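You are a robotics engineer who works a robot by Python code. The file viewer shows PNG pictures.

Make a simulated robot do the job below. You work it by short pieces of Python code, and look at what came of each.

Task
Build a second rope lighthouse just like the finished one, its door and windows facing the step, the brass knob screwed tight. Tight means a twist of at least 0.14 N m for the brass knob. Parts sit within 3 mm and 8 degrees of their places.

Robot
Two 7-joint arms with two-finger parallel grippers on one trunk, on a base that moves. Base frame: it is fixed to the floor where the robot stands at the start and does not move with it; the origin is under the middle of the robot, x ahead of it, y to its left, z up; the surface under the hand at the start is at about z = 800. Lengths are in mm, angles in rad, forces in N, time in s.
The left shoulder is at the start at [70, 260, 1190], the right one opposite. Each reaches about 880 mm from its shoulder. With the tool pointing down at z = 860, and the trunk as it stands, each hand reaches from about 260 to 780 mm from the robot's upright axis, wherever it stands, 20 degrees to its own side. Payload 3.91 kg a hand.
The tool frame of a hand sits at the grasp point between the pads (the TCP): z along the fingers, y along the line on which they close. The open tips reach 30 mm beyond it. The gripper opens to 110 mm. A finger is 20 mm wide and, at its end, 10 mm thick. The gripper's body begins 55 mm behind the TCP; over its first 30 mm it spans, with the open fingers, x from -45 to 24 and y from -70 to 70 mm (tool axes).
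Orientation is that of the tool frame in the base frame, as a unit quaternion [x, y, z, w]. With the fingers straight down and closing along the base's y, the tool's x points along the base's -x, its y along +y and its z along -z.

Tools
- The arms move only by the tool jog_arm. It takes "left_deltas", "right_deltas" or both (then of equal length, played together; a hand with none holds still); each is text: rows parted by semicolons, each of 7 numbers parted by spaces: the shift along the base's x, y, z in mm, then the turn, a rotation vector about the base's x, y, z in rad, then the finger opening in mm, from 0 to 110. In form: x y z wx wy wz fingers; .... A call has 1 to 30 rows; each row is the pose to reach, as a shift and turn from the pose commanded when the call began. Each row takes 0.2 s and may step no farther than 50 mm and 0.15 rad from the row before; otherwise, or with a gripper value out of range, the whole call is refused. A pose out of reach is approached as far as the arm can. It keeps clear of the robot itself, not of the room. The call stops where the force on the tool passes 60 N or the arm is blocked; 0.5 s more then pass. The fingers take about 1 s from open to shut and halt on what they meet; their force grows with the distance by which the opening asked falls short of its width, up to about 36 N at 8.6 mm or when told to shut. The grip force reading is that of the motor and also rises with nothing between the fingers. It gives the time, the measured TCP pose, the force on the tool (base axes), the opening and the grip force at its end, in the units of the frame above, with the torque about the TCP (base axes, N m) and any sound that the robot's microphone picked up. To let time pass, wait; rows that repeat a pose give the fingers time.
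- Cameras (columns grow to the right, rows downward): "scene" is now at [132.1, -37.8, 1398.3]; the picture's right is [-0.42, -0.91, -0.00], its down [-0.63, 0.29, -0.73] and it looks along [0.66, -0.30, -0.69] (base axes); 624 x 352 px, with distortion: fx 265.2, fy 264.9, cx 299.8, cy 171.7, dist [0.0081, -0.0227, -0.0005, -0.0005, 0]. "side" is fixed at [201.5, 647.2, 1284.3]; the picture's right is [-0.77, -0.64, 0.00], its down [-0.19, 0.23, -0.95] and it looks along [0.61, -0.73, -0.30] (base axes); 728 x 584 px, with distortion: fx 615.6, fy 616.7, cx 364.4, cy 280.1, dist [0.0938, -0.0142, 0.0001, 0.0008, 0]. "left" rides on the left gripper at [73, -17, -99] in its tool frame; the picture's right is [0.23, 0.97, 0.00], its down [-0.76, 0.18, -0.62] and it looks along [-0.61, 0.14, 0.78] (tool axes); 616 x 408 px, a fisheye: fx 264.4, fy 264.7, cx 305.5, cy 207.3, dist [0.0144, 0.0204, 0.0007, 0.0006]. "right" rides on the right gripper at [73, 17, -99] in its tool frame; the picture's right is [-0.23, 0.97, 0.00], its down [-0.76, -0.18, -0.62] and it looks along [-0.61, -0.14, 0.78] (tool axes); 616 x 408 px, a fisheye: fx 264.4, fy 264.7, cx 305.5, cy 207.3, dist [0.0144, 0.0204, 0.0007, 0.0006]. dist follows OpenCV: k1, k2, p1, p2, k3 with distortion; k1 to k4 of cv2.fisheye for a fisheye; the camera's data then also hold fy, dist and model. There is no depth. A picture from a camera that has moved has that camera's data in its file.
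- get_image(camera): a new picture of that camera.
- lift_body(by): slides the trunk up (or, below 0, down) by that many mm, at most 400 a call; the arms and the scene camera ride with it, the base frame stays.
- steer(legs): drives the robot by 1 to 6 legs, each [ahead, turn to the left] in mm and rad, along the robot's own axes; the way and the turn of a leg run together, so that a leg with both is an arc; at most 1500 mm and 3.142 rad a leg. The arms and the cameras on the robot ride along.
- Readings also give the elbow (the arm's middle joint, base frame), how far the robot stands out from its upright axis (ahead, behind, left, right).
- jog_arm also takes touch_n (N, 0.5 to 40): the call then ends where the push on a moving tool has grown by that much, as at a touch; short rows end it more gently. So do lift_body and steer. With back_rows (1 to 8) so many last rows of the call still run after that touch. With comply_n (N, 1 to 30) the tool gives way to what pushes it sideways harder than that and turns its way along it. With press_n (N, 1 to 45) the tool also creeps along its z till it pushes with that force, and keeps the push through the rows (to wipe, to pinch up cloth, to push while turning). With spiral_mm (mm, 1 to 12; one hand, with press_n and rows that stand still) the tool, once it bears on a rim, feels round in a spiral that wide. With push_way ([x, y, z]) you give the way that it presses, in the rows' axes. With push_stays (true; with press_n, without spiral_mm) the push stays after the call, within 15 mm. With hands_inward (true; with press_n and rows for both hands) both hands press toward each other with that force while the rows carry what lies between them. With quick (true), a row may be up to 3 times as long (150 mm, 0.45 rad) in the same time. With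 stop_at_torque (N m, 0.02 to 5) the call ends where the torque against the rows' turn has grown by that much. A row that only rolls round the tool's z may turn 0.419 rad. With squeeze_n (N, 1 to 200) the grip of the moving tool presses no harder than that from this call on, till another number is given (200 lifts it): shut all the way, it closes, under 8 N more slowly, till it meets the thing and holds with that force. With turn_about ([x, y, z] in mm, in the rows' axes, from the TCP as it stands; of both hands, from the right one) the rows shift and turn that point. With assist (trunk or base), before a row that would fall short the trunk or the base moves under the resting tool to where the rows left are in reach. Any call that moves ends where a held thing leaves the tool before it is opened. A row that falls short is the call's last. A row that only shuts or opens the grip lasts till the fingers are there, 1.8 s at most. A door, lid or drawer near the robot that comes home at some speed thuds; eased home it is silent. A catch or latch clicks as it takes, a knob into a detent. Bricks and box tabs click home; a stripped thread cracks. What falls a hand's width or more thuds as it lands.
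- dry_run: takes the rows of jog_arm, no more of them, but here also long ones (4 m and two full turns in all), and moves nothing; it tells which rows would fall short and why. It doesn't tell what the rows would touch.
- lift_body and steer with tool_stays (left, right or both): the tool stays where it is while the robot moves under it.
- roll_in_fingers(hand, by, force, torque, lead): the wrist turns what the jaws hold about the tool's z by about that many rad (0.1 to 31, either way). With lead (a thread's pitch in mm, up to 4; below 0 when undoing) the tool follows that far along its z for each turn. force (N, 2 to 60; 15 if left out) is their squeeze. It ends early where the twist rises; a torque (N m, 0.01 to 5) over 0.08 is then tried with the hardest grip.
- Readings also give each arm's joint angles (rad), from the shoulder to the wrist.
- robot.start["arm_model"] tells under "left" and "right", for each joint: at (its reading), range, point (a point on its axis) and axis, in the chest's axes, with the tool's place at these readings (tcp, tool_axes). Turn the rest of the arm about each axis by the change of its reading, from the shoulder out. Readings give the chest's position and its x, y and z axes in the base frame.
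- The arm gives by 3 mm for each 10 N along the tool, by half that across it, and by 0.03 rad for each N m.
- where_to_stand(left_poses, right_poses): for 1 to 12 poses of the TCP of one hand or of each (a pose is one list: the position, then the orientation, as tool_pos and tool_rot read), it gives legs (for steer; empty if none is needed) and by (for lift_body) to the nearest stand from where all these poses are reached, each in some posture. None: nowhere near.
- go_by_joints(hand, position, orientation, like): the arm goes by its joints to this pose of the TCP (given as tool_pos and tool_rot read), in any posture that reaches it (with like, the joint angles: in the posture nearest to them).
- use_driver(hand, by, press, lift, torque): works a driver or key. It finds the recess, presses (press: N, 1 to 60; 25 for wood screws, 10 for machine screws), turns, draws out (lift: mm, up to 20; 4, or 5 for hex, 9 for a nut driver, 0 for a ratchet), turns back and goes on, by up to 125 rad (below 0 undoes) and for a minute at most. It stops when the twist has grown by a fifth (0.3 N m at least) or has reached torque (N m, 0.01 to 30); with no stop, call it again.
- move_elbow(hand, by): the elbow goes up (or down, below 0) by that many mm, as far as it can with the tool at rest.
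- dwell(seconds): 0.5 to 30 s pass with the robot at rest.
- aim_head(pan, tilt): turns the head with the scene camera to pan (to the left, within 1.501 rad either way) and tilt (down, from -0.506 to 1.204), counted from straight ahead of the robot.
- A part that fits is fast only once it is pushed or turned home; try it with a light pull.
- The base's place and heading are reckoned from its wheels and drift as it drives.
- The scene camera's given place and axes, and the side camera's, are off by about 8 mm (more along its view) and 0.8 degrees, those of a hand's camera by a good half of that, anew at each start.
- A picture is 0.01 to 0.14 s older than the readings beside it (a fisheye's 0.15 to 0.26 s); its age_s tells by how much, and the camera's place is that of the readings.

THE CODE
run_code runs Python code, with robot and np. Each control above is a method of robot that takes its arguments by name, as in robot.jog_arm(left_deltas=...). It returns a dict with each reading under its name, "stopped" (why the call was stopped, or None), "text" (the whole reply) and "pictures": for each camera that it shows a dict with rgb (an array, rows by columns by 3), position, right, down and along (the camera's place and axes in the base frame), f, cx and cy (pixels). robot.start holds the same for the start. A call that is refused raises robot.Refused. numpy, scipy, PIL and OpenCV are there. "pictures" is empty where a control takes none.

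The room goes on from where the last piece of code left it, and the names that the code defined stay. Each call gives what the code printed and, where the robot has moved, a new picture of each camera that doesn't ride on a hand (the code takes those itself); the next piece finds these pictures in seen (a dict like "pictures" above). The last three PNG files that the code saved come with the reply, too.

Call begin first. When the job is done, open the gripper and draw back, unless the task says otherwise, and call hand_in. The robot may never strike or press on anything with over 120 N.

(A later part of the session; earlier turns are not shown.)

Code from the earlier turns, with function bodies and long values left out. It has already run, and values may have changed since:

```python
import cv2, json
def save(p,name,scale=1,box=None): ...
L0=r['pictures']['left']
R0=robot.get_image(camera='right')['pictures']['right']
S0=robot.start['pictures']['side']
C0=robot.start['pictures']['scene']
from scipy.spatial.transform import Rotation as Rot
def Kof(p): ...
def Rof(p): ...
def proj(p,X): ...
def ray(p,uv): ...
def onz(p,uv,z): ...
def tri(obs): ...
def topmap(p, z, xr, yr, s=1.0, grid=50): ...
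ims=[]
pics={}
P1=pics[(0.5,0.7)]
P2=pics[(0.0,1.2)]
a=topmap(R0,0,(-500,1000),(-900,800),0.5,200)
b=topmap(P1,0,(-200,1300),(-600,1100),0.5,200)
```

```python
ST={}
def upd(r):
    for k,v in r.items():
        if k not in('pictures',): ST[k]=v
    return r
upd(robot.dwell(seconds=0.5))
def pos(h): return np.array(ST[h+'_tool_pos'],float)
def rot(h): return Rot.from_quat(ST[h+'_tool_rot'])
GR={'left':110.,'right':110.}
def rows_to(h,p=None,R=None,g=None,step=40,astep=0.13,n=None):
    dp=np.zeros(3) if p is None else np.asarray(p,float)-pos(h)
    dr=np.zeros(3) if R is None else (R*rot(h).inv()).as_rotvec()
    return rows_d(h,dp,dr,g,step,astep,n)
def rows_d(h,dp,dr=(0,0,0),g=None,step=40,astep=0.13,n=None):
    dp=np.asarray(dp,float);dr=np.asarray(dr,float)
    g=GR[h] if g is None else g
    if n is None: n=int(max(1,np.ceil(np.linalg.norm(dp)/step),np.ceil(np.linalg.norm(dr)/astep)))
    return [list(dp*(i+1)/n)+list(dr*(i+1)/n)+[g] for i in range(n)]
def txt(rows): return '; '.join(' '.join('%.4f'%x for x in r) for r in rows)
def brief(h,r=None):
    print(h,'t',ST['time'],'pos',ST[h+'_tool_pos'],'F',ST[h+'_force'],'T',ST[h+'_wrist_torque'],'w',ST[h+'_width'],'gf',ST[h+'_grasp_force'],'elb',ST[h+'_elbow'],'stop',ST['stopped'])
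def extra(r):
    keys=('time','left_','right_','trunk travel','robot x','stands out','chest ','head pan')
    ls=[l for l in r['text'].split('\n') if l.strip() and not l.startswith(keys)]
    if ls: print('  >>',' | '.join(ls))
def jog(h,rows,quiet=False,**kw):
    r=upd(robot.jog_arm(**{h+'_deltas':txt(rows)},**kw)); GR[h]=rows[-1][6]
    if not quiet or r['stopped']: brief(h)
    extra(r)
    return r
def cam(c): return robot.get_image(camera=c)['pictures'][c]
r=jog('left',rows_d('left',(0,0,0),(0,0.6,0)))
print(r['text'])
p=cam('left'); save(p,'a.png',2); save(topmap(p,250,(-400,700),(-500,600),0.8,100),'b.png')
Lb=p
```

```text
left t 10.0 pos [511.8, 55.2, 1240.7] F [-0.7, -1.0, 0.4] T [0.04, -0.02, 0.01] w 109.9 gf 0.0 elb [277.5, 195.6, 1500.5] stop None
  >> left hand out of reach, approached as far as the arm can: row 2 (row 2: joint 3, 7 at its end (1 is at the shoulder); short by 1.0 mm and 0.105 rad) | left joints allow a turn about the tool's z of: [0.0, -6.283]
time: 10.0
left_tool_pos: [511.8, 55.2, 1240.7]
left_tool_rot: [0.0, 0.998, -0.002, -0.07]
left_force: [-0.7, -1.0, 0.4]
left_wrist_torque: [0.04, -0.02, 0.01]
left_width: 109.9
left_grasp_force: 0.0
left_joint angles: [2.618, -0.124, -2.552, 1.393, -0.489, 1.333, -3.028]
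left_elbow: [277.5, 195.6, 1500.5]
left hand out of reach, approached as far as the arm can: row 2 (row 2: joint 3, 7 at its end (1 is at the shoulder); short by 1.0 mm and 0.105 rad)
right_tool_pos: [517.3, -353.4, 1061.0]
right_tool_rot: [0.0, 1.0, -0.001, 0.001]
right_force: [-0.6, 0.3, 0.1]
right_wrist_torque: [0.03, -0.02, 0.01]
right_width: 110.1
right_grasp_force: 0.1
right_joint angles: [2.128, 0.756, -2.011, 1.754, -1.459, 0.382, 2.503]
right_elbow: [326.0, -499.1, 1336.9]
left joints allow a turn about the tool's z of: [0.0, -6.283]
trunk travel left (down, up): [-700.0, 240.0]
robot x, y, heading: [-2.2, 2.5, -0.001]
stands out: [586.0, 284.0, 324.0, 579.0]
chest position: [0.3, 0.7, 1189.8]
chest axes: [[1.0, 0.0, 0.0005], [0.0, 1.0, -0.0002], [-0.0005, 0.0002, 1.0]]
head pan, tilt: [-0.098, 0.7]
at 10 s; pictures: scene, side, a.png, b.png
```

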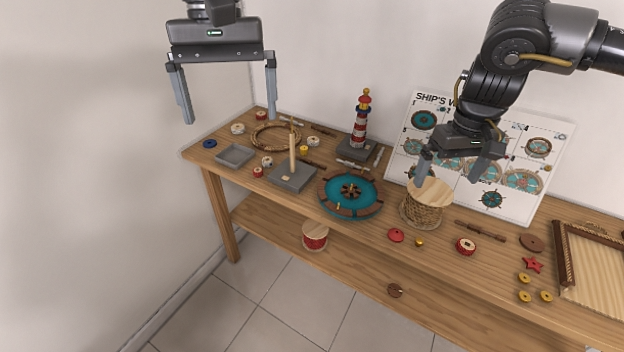

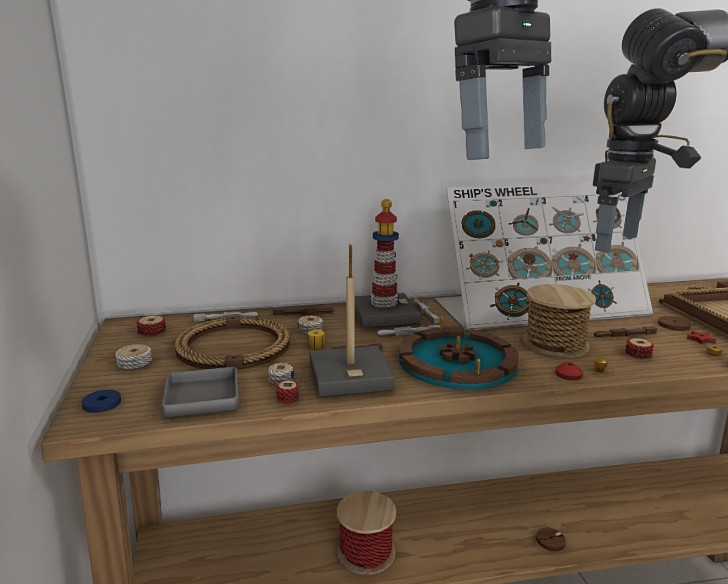

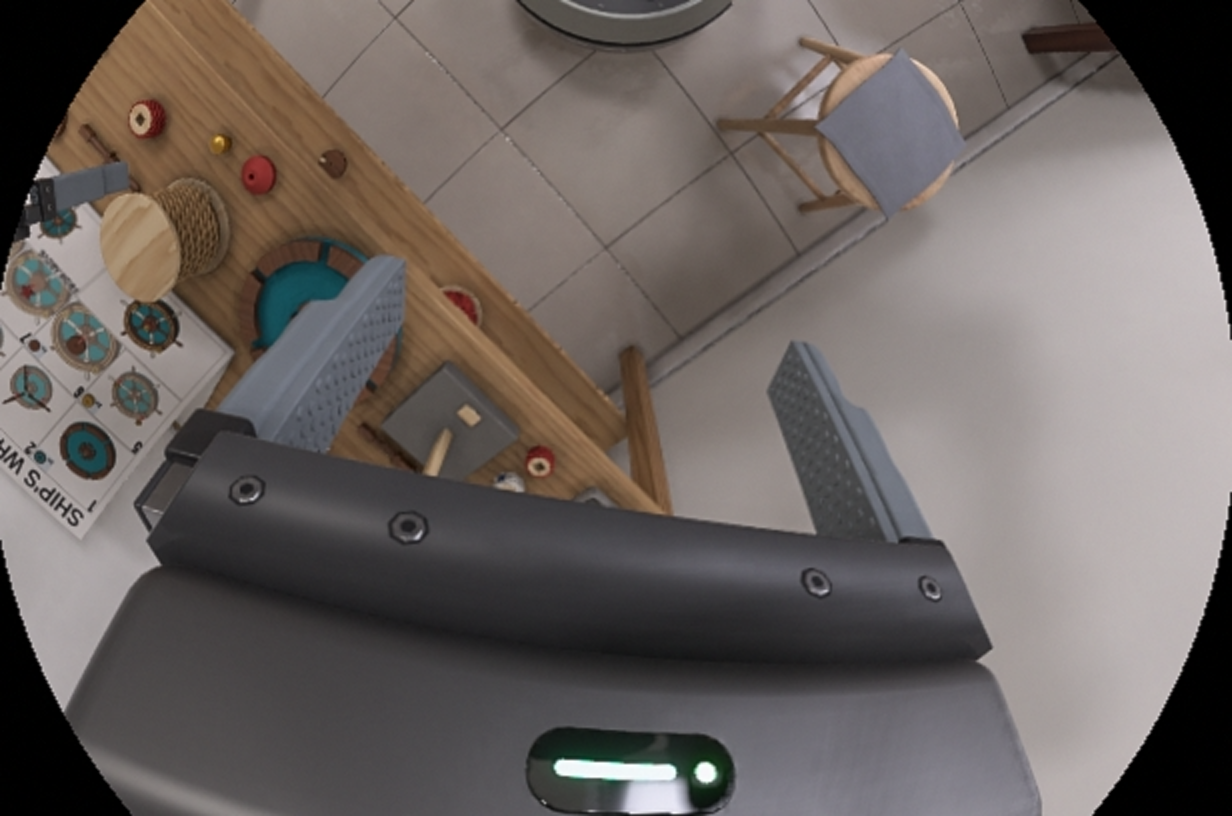

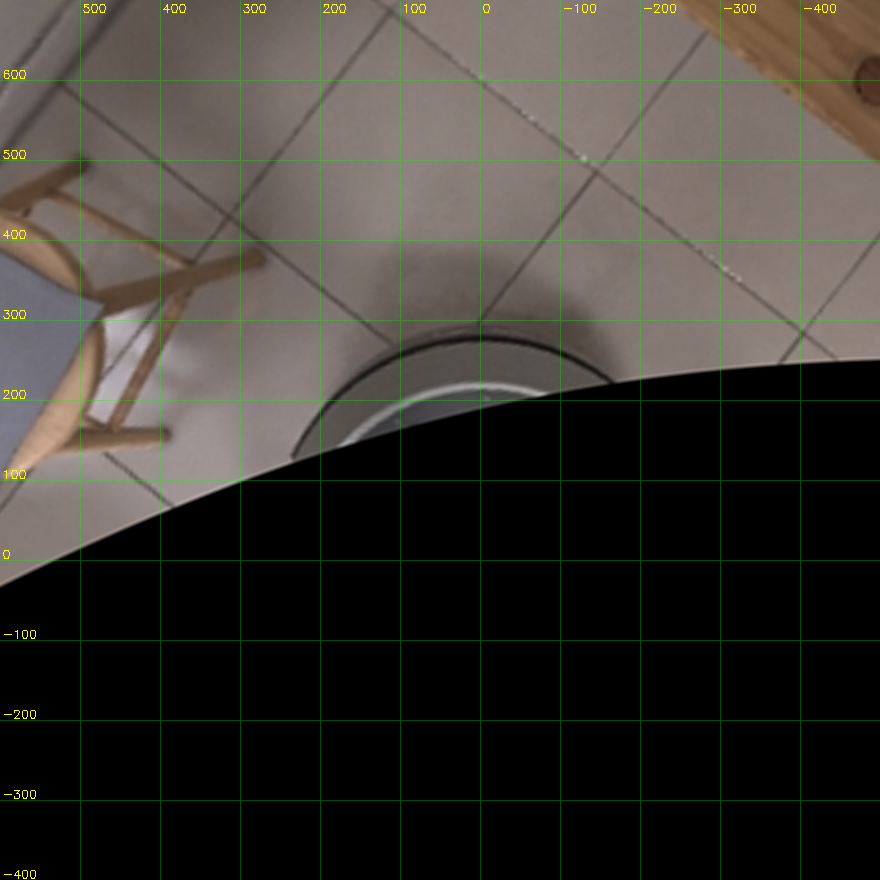

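```python
import time
AM=robot.start['arm_model']
def fk(h,q):
    m=AM[h]; R=np.eye(3); t=np.zeros(3); pts=[];axs=[]
    for i in range(7):
        a=np.array(m['axis'][i]);a=a/np.linalg.norm(a); p=np.array(m['point'][i])
        pts.append(R@p+t); axs.append(R@a)
        Ri=Rot.from_rotvec(a*(q[i]-m['at'][i])).as_matrix()
        t=t+R@(p-Ri@p); R=R@Ri
    return R@np.array(m['tcp'])+t, R@np.array(m['tool_axes']).T, np.array(pts), np.array(axs)
def chest():
    return np.array(ST['chest position']),np.array(ST['chest axes']).T
for h in('left','right'):
    p,R,pts,_=fk(h,ST[h+'_joint angles']); c,A=chest(); print(c+A@p,pos(h),Rot.from_matrix(A@R).as_quat().round(3),ST[h+'_tool_rot'],(c+A@pts[3]).round(),ST[h+'_elbow'])
from scipy.optimize import least_squares
def ik(h,P,R,c,A,q0,w=0.02):
    Pl=A.T@(np.asarray(P,float)-c); Rl=A.T@R.as_matrix(); rg=np.array(AM[h]['range']); mid=rg.mean(1); half=(rg[:,1]-rg[:,0])/2
    def f(q):
        p,Rq,_,_=fk(h,q)
        return np.r_[(p-Pl)/100,Rot.from_matrix(Rq@Rl.T).as_rotvec(),w*((q-mid)/half)**3]
    s=least_squares(f,np.clip(q0,rg[:,0]+1e-3,rg[:,1]-1e-3),bounds=(rg[:,0],rg[:,1]),max_nfev=60)
    e=f(s.x); _,_,pts,_=fk(h,s.x)
    return s.x,np.linalg.norm(e[:3])*100,np.linalg.norm(e[3:6]),c+pts@A.T
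def toolR(az,tilt,roll=0.):
    # tool leans toward azimuth az (base frame), tilt from straight down; roll 0: camera on the far/upper side
    z=np.array([np.cos(az)*np.sin(tilt),np.sin(az)*np.sin(tilt),-np.cos(tilt)])
    x=np.array([np.cos(az)*np.cos(tilt),np.sin(az)*np.cos(tilt),np.sin(tilt)])
    return Rot.from_matrix(np.c_[x,np.cross(z,x),z])*Rot.from_rotvec([0,0,roll])
HD=-0.664
U=np.array([np.cos(HD),np.sin(HD),0]);V=np.array([-np.sin(HD),np.cos(HD),0]);Z=np.array([0,0,1.])
def W(u,v,z): return u*U+v*V+z*Z
def uv(P): P=np.asarray(P,float); return np.array([P@U,P@V,P[2]])
rng=np.random.default_rng(0)
def best(h,P,R,c,A,n=5):
    out=[];rg=np.array(AM[h]['range'])
    for i in range(n):
        q0=rng.uniform(rg[:,0]*0.7,rg[:,1]*0.7)
        q,ep,er,pts=ik(h,P,R,c,A,q0)
        mg=np.min(np.minimum(q-rg[:,0],rg[:,1]-q))
        out.append((ep+100*er>2,-mg if ep+100*er<=2 else ep+100*er,q,pts))
    out.sort(key=lambda o:(o[0],o[1])); return out[0]
A=Rot.from_rotvec([0,0,HD]).as_matrix(); c=W(287,225,1190)
for nm,h,P,az,t in [('redfar','left',(933,800,830),0.5,0.),('redfar','left',(933,800,830),0.5,0.5),('blue','left',(670,844,830),1.0,0),('post low L','left',(688,458,850),0,1.0),('post hi L','left',(688,458,1060),0,1.0),('post low L','left',(688,458,850),-0.8,1.0),('post hi L','left',(688,458,1060),-0.8,1.0),('post low R','right',(688,458,850),0.8,1.0),('post hi R','right',(688,458,1060),0.8,1.0),('top L','left',(688,458,1080),0,0),('top R','right',(688,458,1080),0.8,0)]:
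    o=best(h,W(*P),toolR(HD+az,t),c,A); print(nm,az,t,o[0],round(o[1],2),o[2].round(2),uv(o[3][3]).round())
```

```text
[ 512.47956862   56.08912598 1239.66488243] [ 511.8   55.2 1240.7] [ 0.     0.998 -0.002 -0.069] [0.0, 0.998, -0.002, -0.07] [ 279.  197. 1500.] [277.5, 195.6, 1500.5]
[ 518.94077888 -353.49813189 1060.5906514 ] [ 517.3 -353.4 1061. ] [0.001 1.    0.    0.   ] [0.0, 1.0, -0.001, 0.001] [ 327. -498. 1335.] [326.0, -499.1, 1336.9]
redfar 0.5 0.0 False -0.31 [ 1.1   0.52  0.2   0.34 -0.57 -1.5  -2.63] [ 661.  679. 1071.]
redfar 0.5 0.5 False -0.52 [ 1.24  0.94 -1.42  1.1  -0.95 -0.39 -1.05] [ 593.  773. 1114.]
blue 1.0 0 False -0.47 [1.7  0.36 2.09 1.62 1.   0.1  0.6 ] [ 700.  645. 1219.]
post low L 0 1.0 False -0.03 [-0.28  0.11 -0.46  2.48  0.92 -1.04  2.54] [279. 512. 819.]
post hi L 0 1.0 True 83.32 [ 2.63  0.1  -2.57  2.51 -0.69 -0.16  0.48] [ 564.  505. 1508.]
post low L -0.8 1.0 False -0.19 [ 0.18  1.16 -0.83  2.33 -0.23 -0.44 -2.17] [ 408.  823. 1024.]
post hi L -0.8 1.0 True 27.3 [ 2.42  1.28 -2.57  2.51 -0.31 -0.09 -1.4 ] [ 459.  843. 1268.]
post low R 0.8 1.0 False -0.28 [ 0.93 -0.12 -1.75  1.72  0.02 -1.19 -1.89] [651.  41. 962.]
post hi R 0.8 1.0 False -0.02 [ 1.97 -0.38 -1.71  1.91 -1.1  -0.75 -0.08] [ 672.  134. 1318.]
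top L 0 0 False -0.21 [ 2.35  0.6  -2.04  2.3  -1.15  0.47  0.08] [ 600.  678. 1410.]
top R 0.8 0 True 34.25 [ 2.11 -0.4  -1.71  1.35 -1.05  0.5  -0.44] [ 647.  141. 1360.]
at 10 s; pictures: none, as the robot has not moved
```

```python
r=upd(robot.lift_body(by=120)); brief('right')
def moveto(h,p=None,R=None,g=None,step=40,astep=0.13,dry=False,**kw):
    rows=rows_to(h,p,R,g,step,astep)
    if dry:
        r=robot.dry_run(**{h+'_deltas':txt(rows)}); print(r['text']); return r
    assert len(rows)<=30,len(rows)
    return jog(h,rows,**kw)
jog('left',rows_d('left',(0,100,-100),(0,-0.14,0)))
jog('left',rows_d('left',(0,0,0),(0,0,2.7),astep=0.14))
jog('right',rows_d('right',(-60,60,40),(0,0,3.0),astep=0.14))
print(ST['text'])
```

```text
right t 12.1 pos [519.0, -354.3, 1179.5] F [-0.3, -0.5, -0.3] T [-0.01, 0.01, 0.02] w 110.1 gf 0.3 elb [326.3, -497.3, 1453.5] stop None
left t 12.9 pos [509.2, 80.1, 1334.2] F [-0.3, -0.4, 0.3] T [-0.01, -0.02, 0.02] w 109.9 gf 0.1 elb [278.4, 218.4, 1627.8] stop None
  >> left hand out of reach, approached as far as the arm can: row 2 (row 2: joint 3, 7 at its end (1 is at the shoulder); short by 36.0 mm and 0.035 rad) | left joints allow a turn about the tool's z of: [0.0, -6.283]
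left t 17.4 pos [510.9, 79.7, 1334.5] F [0.1, -0.1, 0.1] T [0.03, -0.01, 0.01] w 109.9 gf 0.1 elb [322.3, 286.7, 1594.1] stop None
  >> left joints allow a turn about the tool's z of: [2.793, -3.665]
right t 22.3 pos [457.9, -292.9, 1219.7] F [0.1, 0.1, -0.5] T [-0.02, 0.01, 0.0] w 110.1 gf 0.0 elb [290.6, -464.3, 1538.0] stop None
  >> right joints allow a turn about the tool's z of: [3.142, -2.793]
time: 22.3
left_tool_pos: [510.6, 80.3, 1333.9]
left_tool_rot: [0.975, -0.217, 0.05, 0.008]
left_force: [-0.6, 0.3, 0.3]
left_wrist_torque: [0.01, 0.0, 0.0]
left_width: 109.9
left_grasp_force: 0.2
left_joint angles: [2.452, 0.141, -2.012, 1.585, -1.204, 0.778, -0.579]
left_elbow: [321.4, 287.5, 1592.1]
right_tool_pos: [457.9, -292.9, 1219.7]
right_tool_rot: [0.998, -0.069, 0.002, -0.001]
right_force: [0.1, 0.1, -0.5]
right_wrist_torque: [-0.02, 0.01, 0.0]
right_width: 110.1
right_grasp_force: 0.0
right_joint angles: [2.442, 0.641, -2.26, 2.063, -1.162, 0.536, -0.14]
right_elbow: [290.6, -464.3, 1538.0]
right joints allow a turn about the tool's z of: [3.142, -2.793]
trunk travel left (down, up): [-820.0, 120.0]
robot x, y, heading: [-2.2, 2.5, -0.001]
stands out: [597.0, 284.0, 356.0, 547.0]
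chest position: [0.2, 0.1, 1309.3]
chest axes: [[1.0, 0.0, -0.0001], [0.0, 1.0, 0.0002], [0.0001, -0.0002, 1.0]]
head pan, tilt: [-0.098, 0.7]
at 22 s; pictures: scene, side
```

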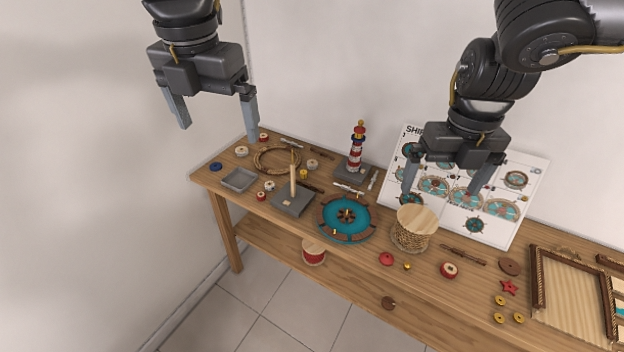

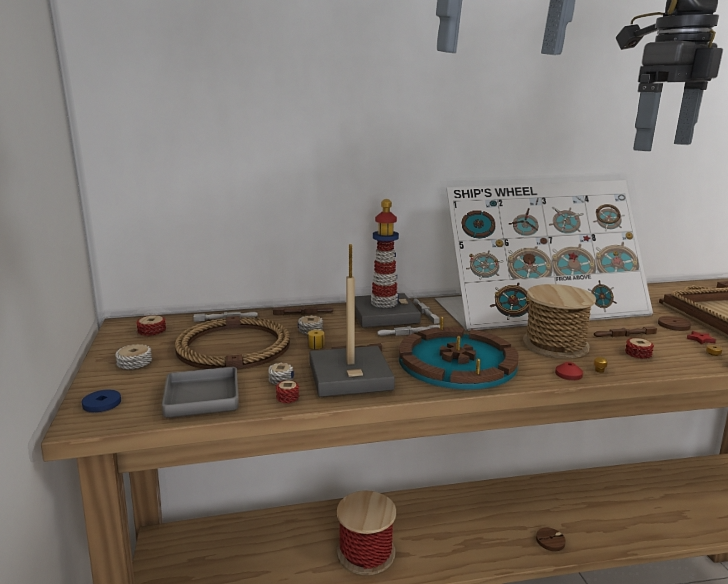

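```python
r=upd(robot.steer(legs=[[250,0]],touch_n=10)); print(r['text'])
p=cam('left'); save(p,'a.png',2); save(topmap(p,100,(0,1100),(-500,700),0.8,100),'b.png')
```

```text
time: 27.7
left_tool_pos: [765.7, 79.0, 1334.5]
left_tool_rot: [0.975, -0.218, 0.05, 0.008]
left_force: [-0.6, -0.5, 0.6]
left_wrist_torque: [-0.02, 0.0, -0.01]
left_width: 109.9
left_grasp_force: 0.1
left_joint angles: [2.452, 0.141, -2.012, 1.585, -1.204, 0.778, -0.581]
left_elbow: [574.9, 284.7, 1593.7]
right_tool_pos: [710.9, -292.5, 1219.5]
right_tool_rot: [0.998, -0.07, 0.002, 0.0]
right_force: [0.5, 0.1, 0.2]
right_wrist_torque: [0.01, 0.0, -0.04]
right_width: 110.1
right_grasp_force: 0.1
right_joint angles: [2.442, 0.641, -2.26, 2.063, -1.162, 0.536, -0.136]
right_elbow: [543.2, -466.7, 1540.4]
trunk travel left (down, up): [-819.0, 121.0]
robot x, y, heading: [258.6, -0.0, 0.002]
stands out: [598.0, 284.0, 356.0, 547.0]
chest position: [254.0, -0.7, 1310.5]
chest axes: [[1.0, -0.001, -0.0005], [0.001, 1.0, 0.0001], [0.0005, -0.0001, 1.0]]
head pan, tilt: [-0.098, 0.7]
at 28 s; pictures: scene, side, a.png, b.png
```

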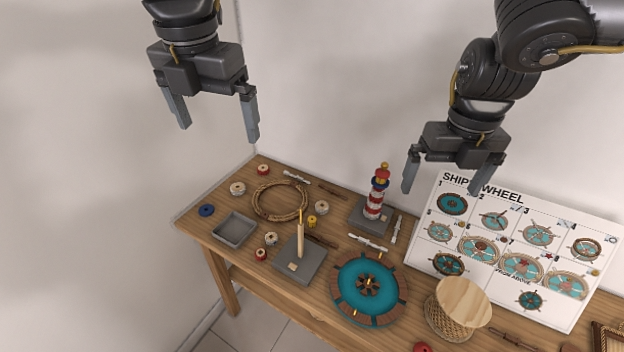

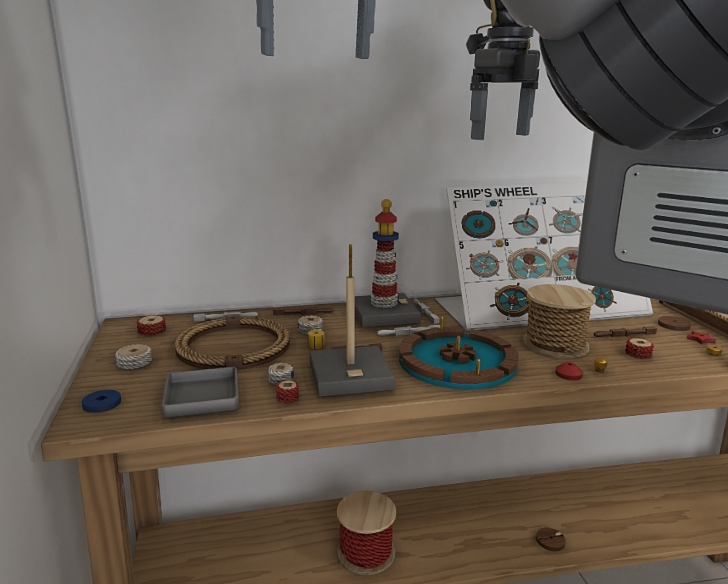

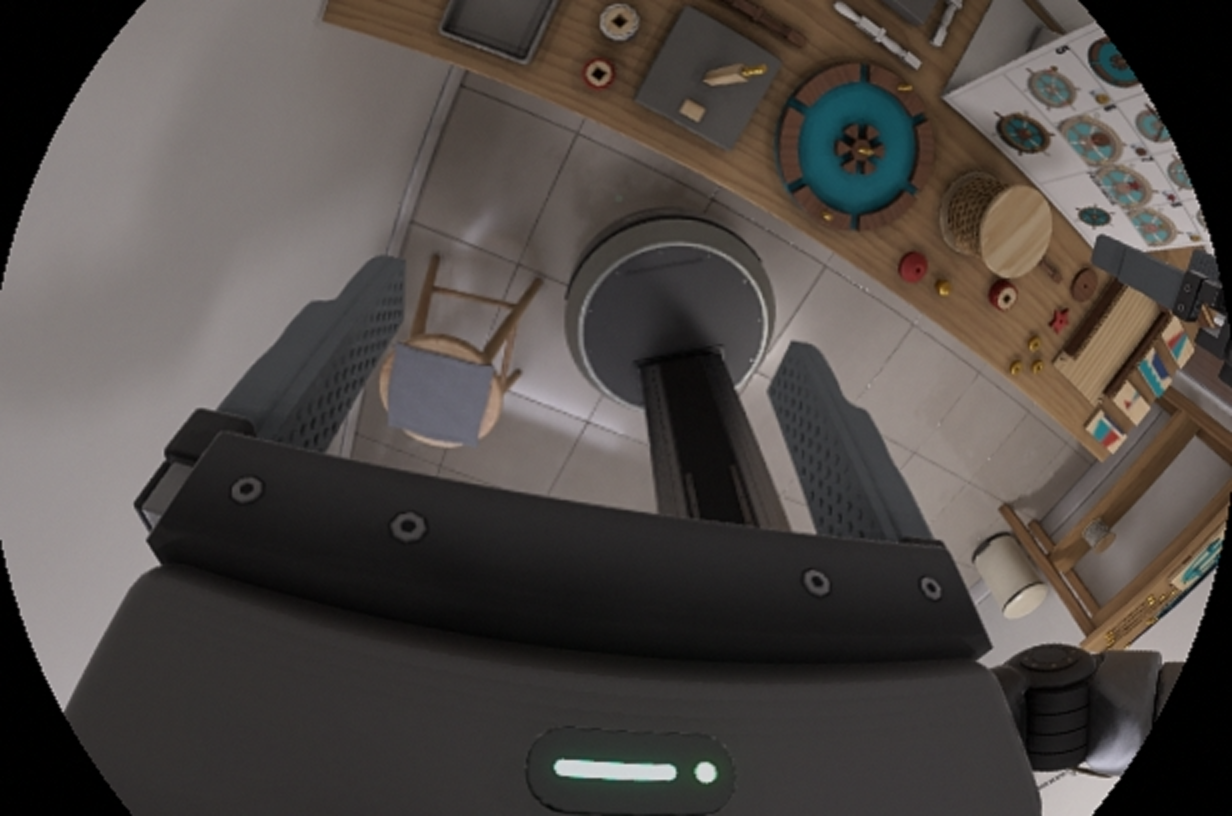

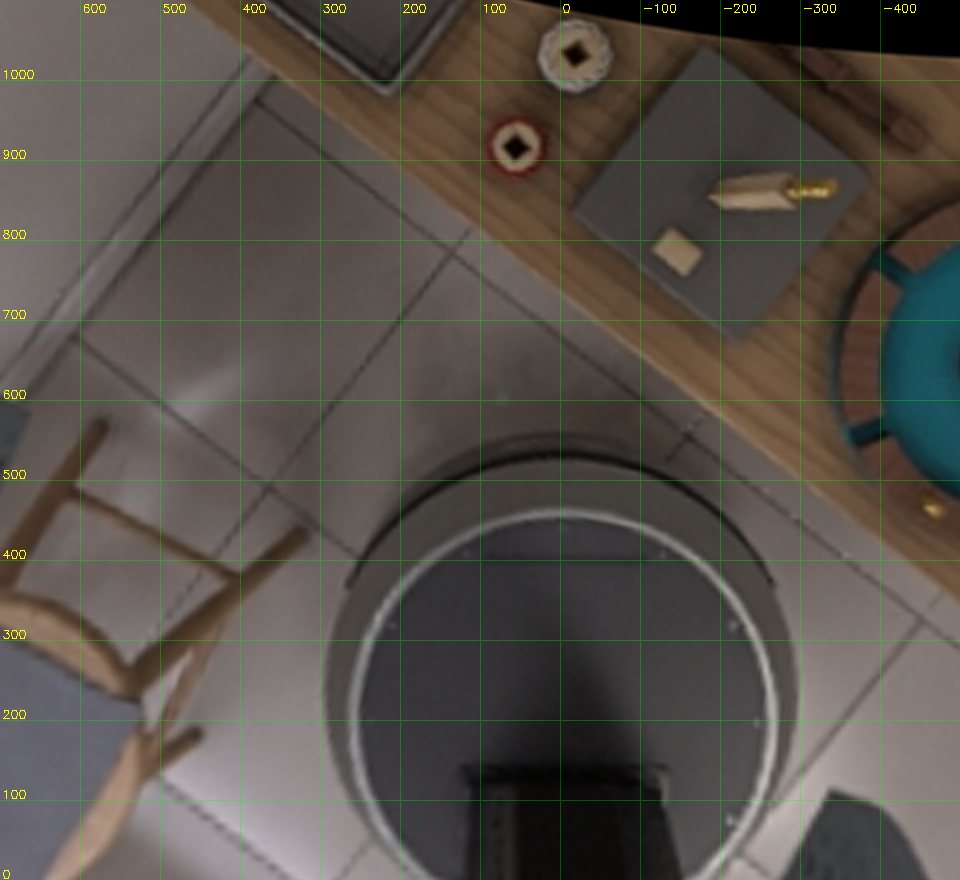

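```python
def evalpose(h,P,az,t,hd,bp=(290,217),zs=(1100,1200,1300),roll=0,n=3):
    A=Rot.from_rotvec([0,0,hd]).as_matrix(); res=[]
    for z in zs:
        o=best(h,W(*P),toolR(HD+az,t,roll),W(bp[0],bp[1],z),A,n)
        res.append('  X%3d'%o[1] if o[0] else ' %.2f'%(-o[1])+'(ev%d,z%d)'%(uv(o[3][3])[1],o[3][3][2]))
    return ' '.join(res)
t0=time.time()
for hd in(-0.6,-0.35):
    print('heading',hd)
    for nm,h,P,az,t in [('redfar','left',(933,800,835),0.5,0.),('redfar','left',(920,795,830),0.4,0.95),('post low L','left',(672,458,860),-0.3,1.0),('post hi L','left',(672,458,1080),-0.3,1.0),('post low R','right',(678,445,860),0.8,1.0),('post hi R','right',(678,445,1080),0.8,1.0),('top R','right',(688,458,1080),0.8,0),('redR','right',(660,-62,830),0,0.95),('knob','right',(634,36,835),0.3,0)]:
        print('  ',nm,evalpose(h,P,az,t,hd))
print(time.time()-t0)
```

```text
heading -0.6
   redfar  0.30(ev636,z1032)   X  2   X 24
   redfar  0.90(ev816,z1002)  1.11(ev793,z1043)  0.32(ev495,z1015)
   post low L   X 51  0.06(ev714,z903)  0.35(ev755,z1039)
   post hi L   X 55   X 74   X 59
   post low R  0.25(ev62,z832)  0.32(ev41,z985)  0.33(ev35,z1016)
   post hi R  0.13(ev109,z1346)  0.07(ev126,z953)  0.00(ev107,z1073)
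   top R   X118   X 92   X 28
   redR   X 67  0.03(ev-36,z857)  0.16(ev-274,z1007)
   knob   X  2  0.13(ev-145,z1206)  0.35(ev-165,z1195)
heading -0.35
   redfar   X 27   X 39   X 65
   redfar  0.92(ev783,z987)  1.02(ev758,z1040)  0.69(ev704,z1095)
   post low L  0.00(ev800,z1038)  0.20(ev703,z889)  0.48(ev748,z1035)
   post hi L   X 15   X 29   X  9
   post low R  0.36(ev79,z830)  0.47(ev101,z1031)  0.47(ev73,z1023)
   post hi R  0.24(ev150,z1382)  0.07(ev139,z1000)   X228
   top R   X128   X 56   X 72
   redR   X 77   X  4  0.18(ev-270,z1042)
   knob   X 43   X 12  0.21(ev-149,z1180)
19.95022702217102
at 28 s; pictures: none, as the robot has not moved
```

```python
def fkb(h,Q):
    m=AM[h];N=len(Q);R=np.tile(np.eye(3),(N,1,1));t=np.zeros((N,3));pts=np.zeros((N,7,3));axs=np.zeros((N,7,3))
    for i in range(7):
        a=np.array(m['axis'][i]);a=a/np.linalg.norm(a);p=np.array(m['point'][i])
        pts[:,i]=R@p+t;axs[:,i]=R@a
        K=np.array([[0,-a[2],a[1]],[a[2],0,-a[0]],[-a[1],a[0],0]]);d=(Q[:,i]-m['at'][i])[:,None,None]
        Ri=np.eye(3)+np.sin(d)*K+(1-np.cos(d))*(K@K)
        t=t+np.einsum('nij,nj->ni',R,p-Ri@p);R=R@Ri
    return R@np.array(m['tcp'])+t,R@np.array(m['tool_axes']).T,pts,axs
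def ikb(h,P,R,c,A,Q0=None,N=60,it=50):
    Pl=A.T@(np.asarray(P,float)-c);Rl=A.T@R.as_matrix();rg=np.array(AM[h]['range'])
    Q=rng.uniform(rg[:,0],rg[:,1],(N,7)) if Q0 is None else np.array(Q0,float).reshape(-1,7).copy()
    for k in range(it):
        p,Rq,pts,axs=fkb(h,Q)
        e=np.c_[(Pl-p)/300,Rot.from_matrix(Rl@Rq.transpose(0,2,1)).as_rotvec()]
        J=np.concatenate([np.cross(axs,p[:,None]-pts)/300,axs],2).transpose(0,2,1)
        dq=np.einsum('nji,nj->ni',J,np.linalg.solve(J@J.transpose(0,2,1)+0.002*np.eye(6),e[...,None])[...,0])
        dq*=np.minimum(1,0.5/np.abs(dq).max(1).clip(1e-9))[:,None]
        Q=np.clip(Q+dq,rg[:,0],rg[:,1])
    p,Rq,pts,axs=fkb(h,Q)
    err=np.linalg.norm(Pl-p,axis=1)+100*np.linalg.norm(Rot.from_matrix(Rl@Rq.transpose(0,2,1)).as_rotvec(),axis=1)
    mg=np.minimum(Q-rg[:,0],rg[:,1]-Q).min(1)
    return Q,err,mg,c+pts@A.T
def evalpose(h,P,az,t,hd,bp=(290,217),zs=(1100,1200,1300,1400),roll=0):
    A=Rot.from_rotvec([0,0,hd]).as_matrix(); res=[]
    for z in zs:
        Q,err,mg,pts=ikb(h,W(*P),toolR(HD+az,t,roll),W(bp[0],bp[1],z),A)
        ok=(err<2)&(pts[:,3,2]>950)&(pts[:,3]@V<810)
        if ok.any():
            i=np.argmax(np.where(ok,mg,-1)); res.append('%.2f(v%4d,z%4d)'%(mg[i],pts[i,3]@V,pts[i,3,2]))
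        else: res.append('X%3d              '%err.min())
    return ' '.join(res)
t0=time.time()
for hd,bp in((-0.6,(290,217)),(-0.35,(290,217)),(-0.35,(220,190)),(-0.15,(220,190))):
    print('heading',hd,bp)
    for nm,h,P,az,t in [('redfar    ','left',(933,800,835),0.5,0.),('redfar t  ','left',(920,795,830),0.4,0.95),('post low L','left',(672,458,860),-0.3,1.0),('post hi L ','left',(672,458,1080),-0.3,1.0),('top L     ','left',(688,458,1080),0,0),('post low R','right',(678,445,860),0.8,1.0),('post hi R ','right',(678,445,1080),0.8,1.0),('top R     ','right',(688,458,1080),0.8,0),('redR      ','right',(660,-62,830),0,0.95),('knob      ','right',(634,36,835),0.3,0)]:
        print('  ',nm,evalpose(h,P,az,t,hd,bp))
print(time.time()-t0)
```

```text
heading -0.6 (290, 217)
   redfar     0.32(v 637,z1028) X  7               X 45               X 90              
   redfar t   0.35(v 516,z1142) 1.11(v 766,z 987) 1.07(v 751,z1087) 0.48(v 640,z1116)
   post low L X 90               0.04(v 772,z 967) 0.36(v 760,z1063) 0.60(v 728,z1124)
   post hi L  X161               X108               X103               0.01(v 730,z1115)
   top L      0.36(v 650,z1387) 0.25(v 671,z1414) 0.20(v 634,z1494) 0.32(v 659,z1464)
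   post low R 0.07(v 136,z1069) 0.34(v  34,z 950) 0.34(v  27,z 975) 0.29(v  45,z1061)
   post hi R  0.13(v 109,z1330) 0.05(v 117,z1030) 0.25(v  65,z1029) 0.34(v  35,z1149)
   top R      X 98               X104               X116               X127              
   redR       X100               0.02(v-252,z1089) 0.20(v-291,z1017) 0.48(v-264,z1095)
   knob       X  6               0.13(v-131,z1226) 0.34(v-150,z1215) 0.44(v-163,z1225)
heading -0.35 (290, 217)
   redfar     X 47               X 65               X 92               X134              
   redfar t   0.95(v 789,z1019) 1.02(v 760,z1047) 0.69(v 709,z1119) X 35              
   post low L 0.00(v 799,z1056) 0.20(v 763,z 950) 0.49(v 759,z1083) 0.63(v 715,z1108)
   post hi L  X 42               X 47               X 14               0.16(v 772,z1165)
   top L      0.35(v 621,z1380) 0.17(v 576,z1483) 0.41(v 633,z1470) 0.21(v 665,z1421)
   post low R 0.33(v 126,z 966) 0.47(v  98,z1032) 0.49(v  60,z1000) 0.45(v  64,z1078)
   post hi R  0.25(v 151,z1374) 0.09(v 216,z1401) 0.32(v  85,z1054) 0.50(v  86,z1207)
   top R      0.10(v 200,z1355) 0.13(v 213,z1370) 0.11(v 225,z1409) 0.10(v 233,z1404)
   redR       X105               X 12               0.19(v-276,z1043) 0.45(v-246,z1112)
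   knob       X125               X 30               0.17(v-167,z1152) 0.36(v-195,z1172)
heading -0.35 (220, 190)
   redfar     X120               X135               X161               X199              
   redfar t   0.75(v 702,z1046) 0.38(v 584,z1025) X 40               X 93              
   post low L 0.22(v 764,z 959) 0.40(v 742,z 975) 0.65(v 735,z1086) 0.70(v 693,z1144)
   post hi L  0.16(v 734,z1299) 0.12(v 715,z1383) 0.19(v 754,z1350) 0.37(v 600,z1056)
   top L      0.13(v 530,z1397) 0.41(v 594,z1413) 0.35(v 598,z1456) 0.41(v 610,z1462)
   post low R 0.25(v 159,z1149) 0.54(v  31,z 952) 0.51(v  33,z1019) 0.42(v  52,z1086)
   post hi R  0.34(v 105,z1336) 0.20(v 154,z1402) 0.42(v  66,z1025) 0.55(v  35,z1179)
   top R      X 21               0.00(v 219,z1361) 0.03(v 224,z1363) 0.01(v 230,z1373)
   redR       X 97               0.05(v 154,z1072) 0.20(v-277,z1009) 0.43(v-247,z1086)
   knob       0.00(v-135,z1244) 0.15(v-169,z1171) 0.32(v-171,z1191) 0.56(v-159,z1232)
heading -0.15 (220, 190)
   redfar     X166               X180               X206               X241              
   redfar t   X 15               X 44               X 85               X136              
   post low L 0.41(v 745,z 957) 0.57(v 710,z 959) 0.80(v 696,z1043) 0.77(v 660,z1121)
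   post hi L  0.35(v 740,z1227) 0.32(v 747,z1171) 0.39(v 717,z1114) 0.54(v 642,z1095)
   top L      0.26(v 516,z1352) 0.19(v 519,z1432) 0.00(v 597,z1363) 0.28(v 571,z1459)
   post low R 0.15(v 241,z1179) 0.58(v 139,z1090) 0.67(v  66,z1041) 0.60(v  65,z1090)
   post hi R  0.34(v 139,z1392) 0.18(v 219,z1452) 0.37(v 104,z 989) 0.53(v  93,z1233)
   top R      0.24(v 204,z1355) 0.28(v 212,z1406) 0.27(v 230,z1446) 0.30(v 238,z1441)
   redR       X 90               X  0               0.24(v-262,z1038) 0.44(v-254,z1116)
   knob       X 78               0.01(v 214,z1236) 0.27(v-160,z1194) 0.58(v-154,z1233)
10.677430152893066
at 28 s; pictures: none, as the robot has not moved
```

```python
r=upd(robot.steer(legs=[[42,0],[0,-0.3]],touch_n=10)); extra(r); print(ST['robot x, y, heading'],ST['stopped'],ST['stands out']); brief('left');brief('right')
TC={'left':np.array([73,-17,-99.]),'right':np.array([73,17,-99.])}
Rv=toolR(HD+0.1,0.66)
moveto('left',W(700,600,1130),Rv,dry=True)
```

```text
[293.9, -2.0, -0.298] None [597.0, 284.0, 356.0, 548.0]
left t 31.7 pos [809.2, -73.9, 1334.1] F [0.8, -0.5, -0.1] T [0.0, 0.03, 0.01] w 109.9 gf 0.0 elb [687.0, 180.1, 1593.9] stop None
right t 31.7 pos [647.5, -415.2, 1220.5] F [-0.4, -0.8, -0.1] T [0.0, 0.0, -0.02] w 110.1 gf 0.1 elb [434.0, -532.1, 1539.8] stop None
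every row is in reach
at 32 s; pictures: scene, side
```

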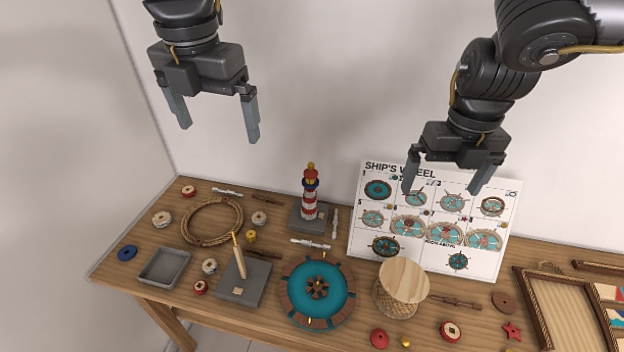

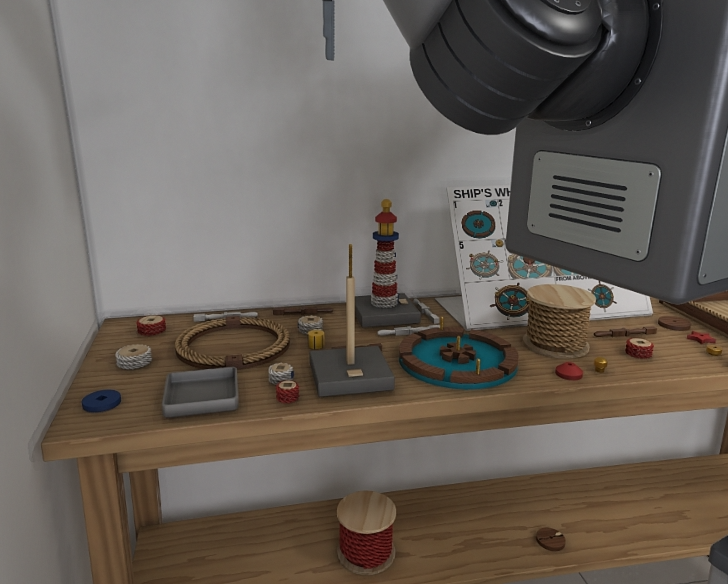

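```python
PIC={}
def snap(h,name):
    upd(robot.dwell(seconds=0.6))
    p=cam(h); p['tp']=pos(h); p['tR']=rot(h); p['hand']=h; p['base']=list(ST['robot x, y, heading']); p['raw']={k:np.array(p[k],float) for k in('position','right','down','along')}
    PIC[name]=p; return p
moveto('left',W(700,600,1130),Rv); print(uv(ST['left_elbow']),ST['left_joint angles'])
p=snap('left','s1'); save(p,'a.png',2)
```

```text
left t 33.7 pos [919.6, 40.4, 1131.0] F [1.0, -0.9, 0.3] T [-0.01, -0.01, 0.03] w 109.9 gf 0.1 elb [775.4, 342.4, 1441.0] stop None
  >> left joints allow a turn about the tool's z of: [2.443, -3.491]
[ 399.64193653  747.50869063 1441.        ] [2.046, 0.651, -2.149, 2.077, -0.848, -0.394, -0.506]
at 34 s; pictures: scene, side, a.png
```

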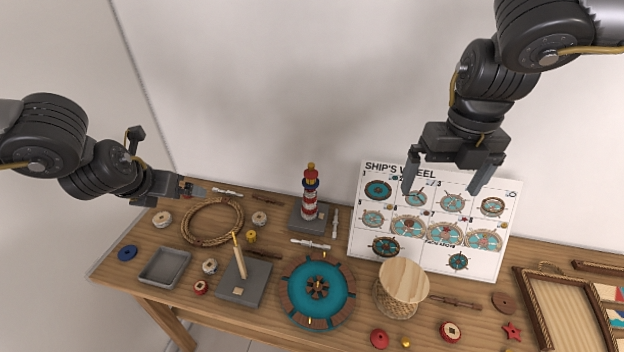

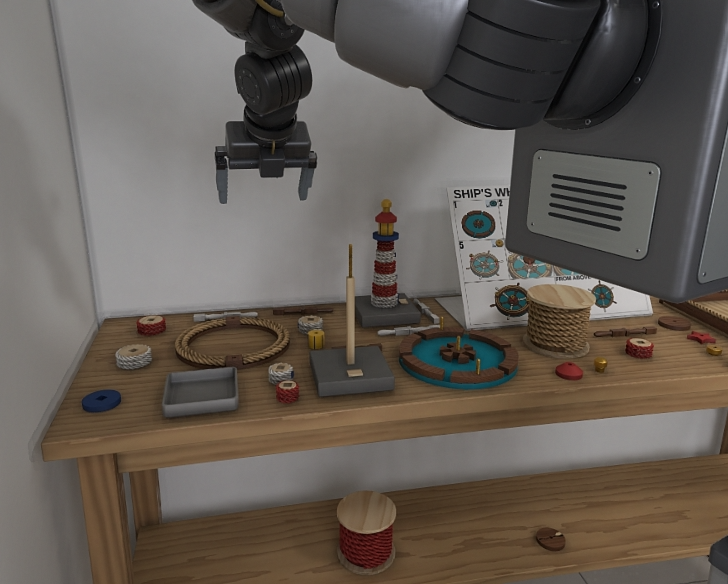

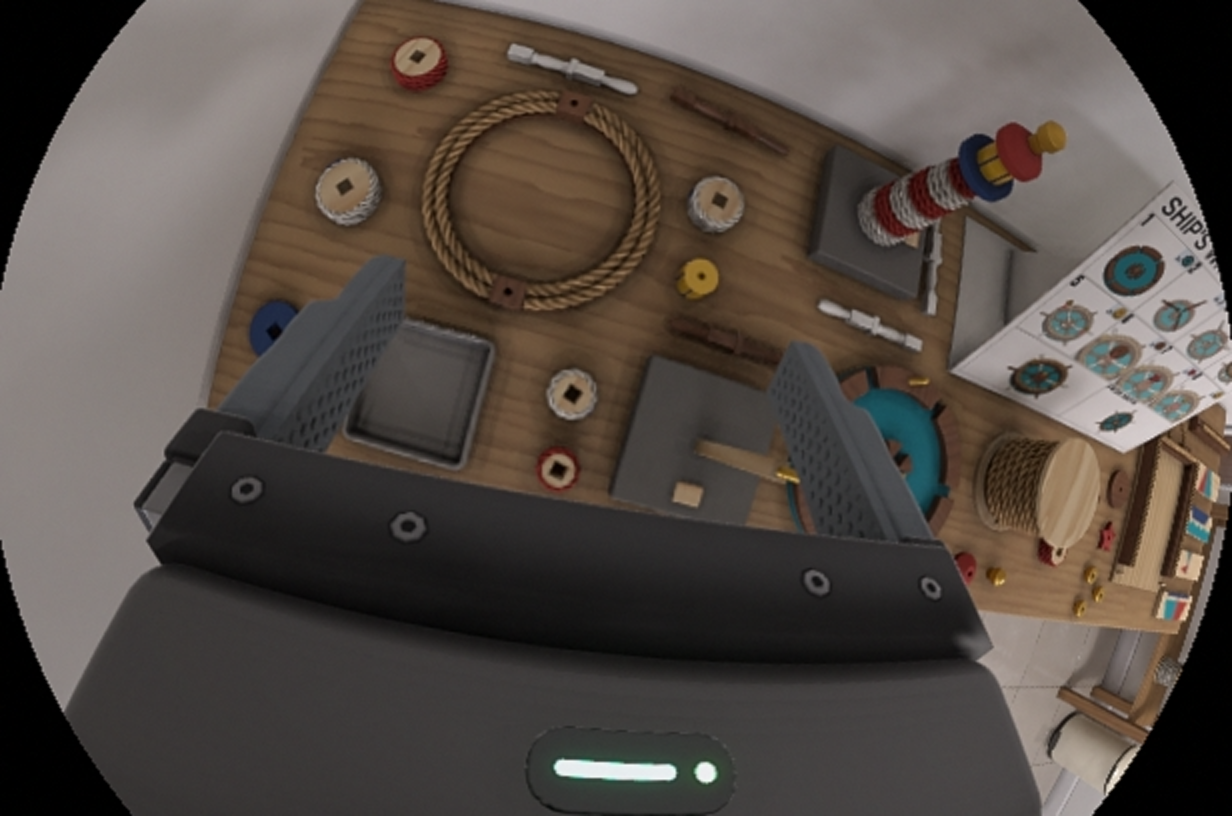

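```python
def go(h,P,az,t,roll=0.,g=None,**kw):
    R=toolR(HD+az,t,roll)
    rows=rows_to(h,W(*P),R,g,kw.pop('step',40),kw.pop('astep',0.13))
    d=robot.dry_run(**{h+'_deltas':txt(rows)})
    if 'every row is in reach' not in d['text']:
        print('DRY:',d['text']); return None
    r=jog(h,rows,quiet=True,**kw)
    print(h,'uv',uv(pos(h)).round(1),'elb',uv(ST[h+'_elbow']).round(),'q',np.round(ST[h+'_joint angles'],2),'F',ST[h+'_force'])
    return r
def extra(r):
    keys=('time','left_','right_','trunk travel','robot x','stands out','chest ','head pan','left joints allow','right joints allow')
    ls=[l for l in r['text'].split('\n') if l.strip() and not l.startswith(keys)]
    if ls: print('  >>',' | '.join(ls))
for nm,P,az,t,ro in [('s2',(780,640,1050),0.3,0.66,0),('s3',(760,680,960),0.3,0.66,0),('s4',(800,640,980),0.3,0.4,0.5)]:
    if go('left',P,az,t,ro) is None: break
    snap('left',nm)
    if uv(ST['left_elbow'])[1]>800: print('elbow near wall'); break
for n,f in zip(('s2','s3','s4'),'abc'):
    if n in PIC: save(PIC[n],f+'.png',2)
```

```text
left uv [ 779.5  640.8 1050.6] elb [ 458.  727. 1373.] q [ 1.79  0.52 -2.13  1.67 -0.76 -0.42 -0.56] F [-0.3, -0.3, -0.4]
left uv [759.6 679.  961.2] elb [ 439.  749. 1298.] q [ 1.59  0.61 -2.12  1.59 -0.59 -0.5  -0.78] F [0.3, 1.1, 0.8]
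left uv [801.9 639.2 978.2] elb [ 505.  683. 1329.] q [ 1.67  0.36 -2.15  1.3  -0.82 -0.09 -1.14] F [0.0, 1.0, 0.4]
at 40 s; pictures: scene, side, a.png, b.png, c.png
```

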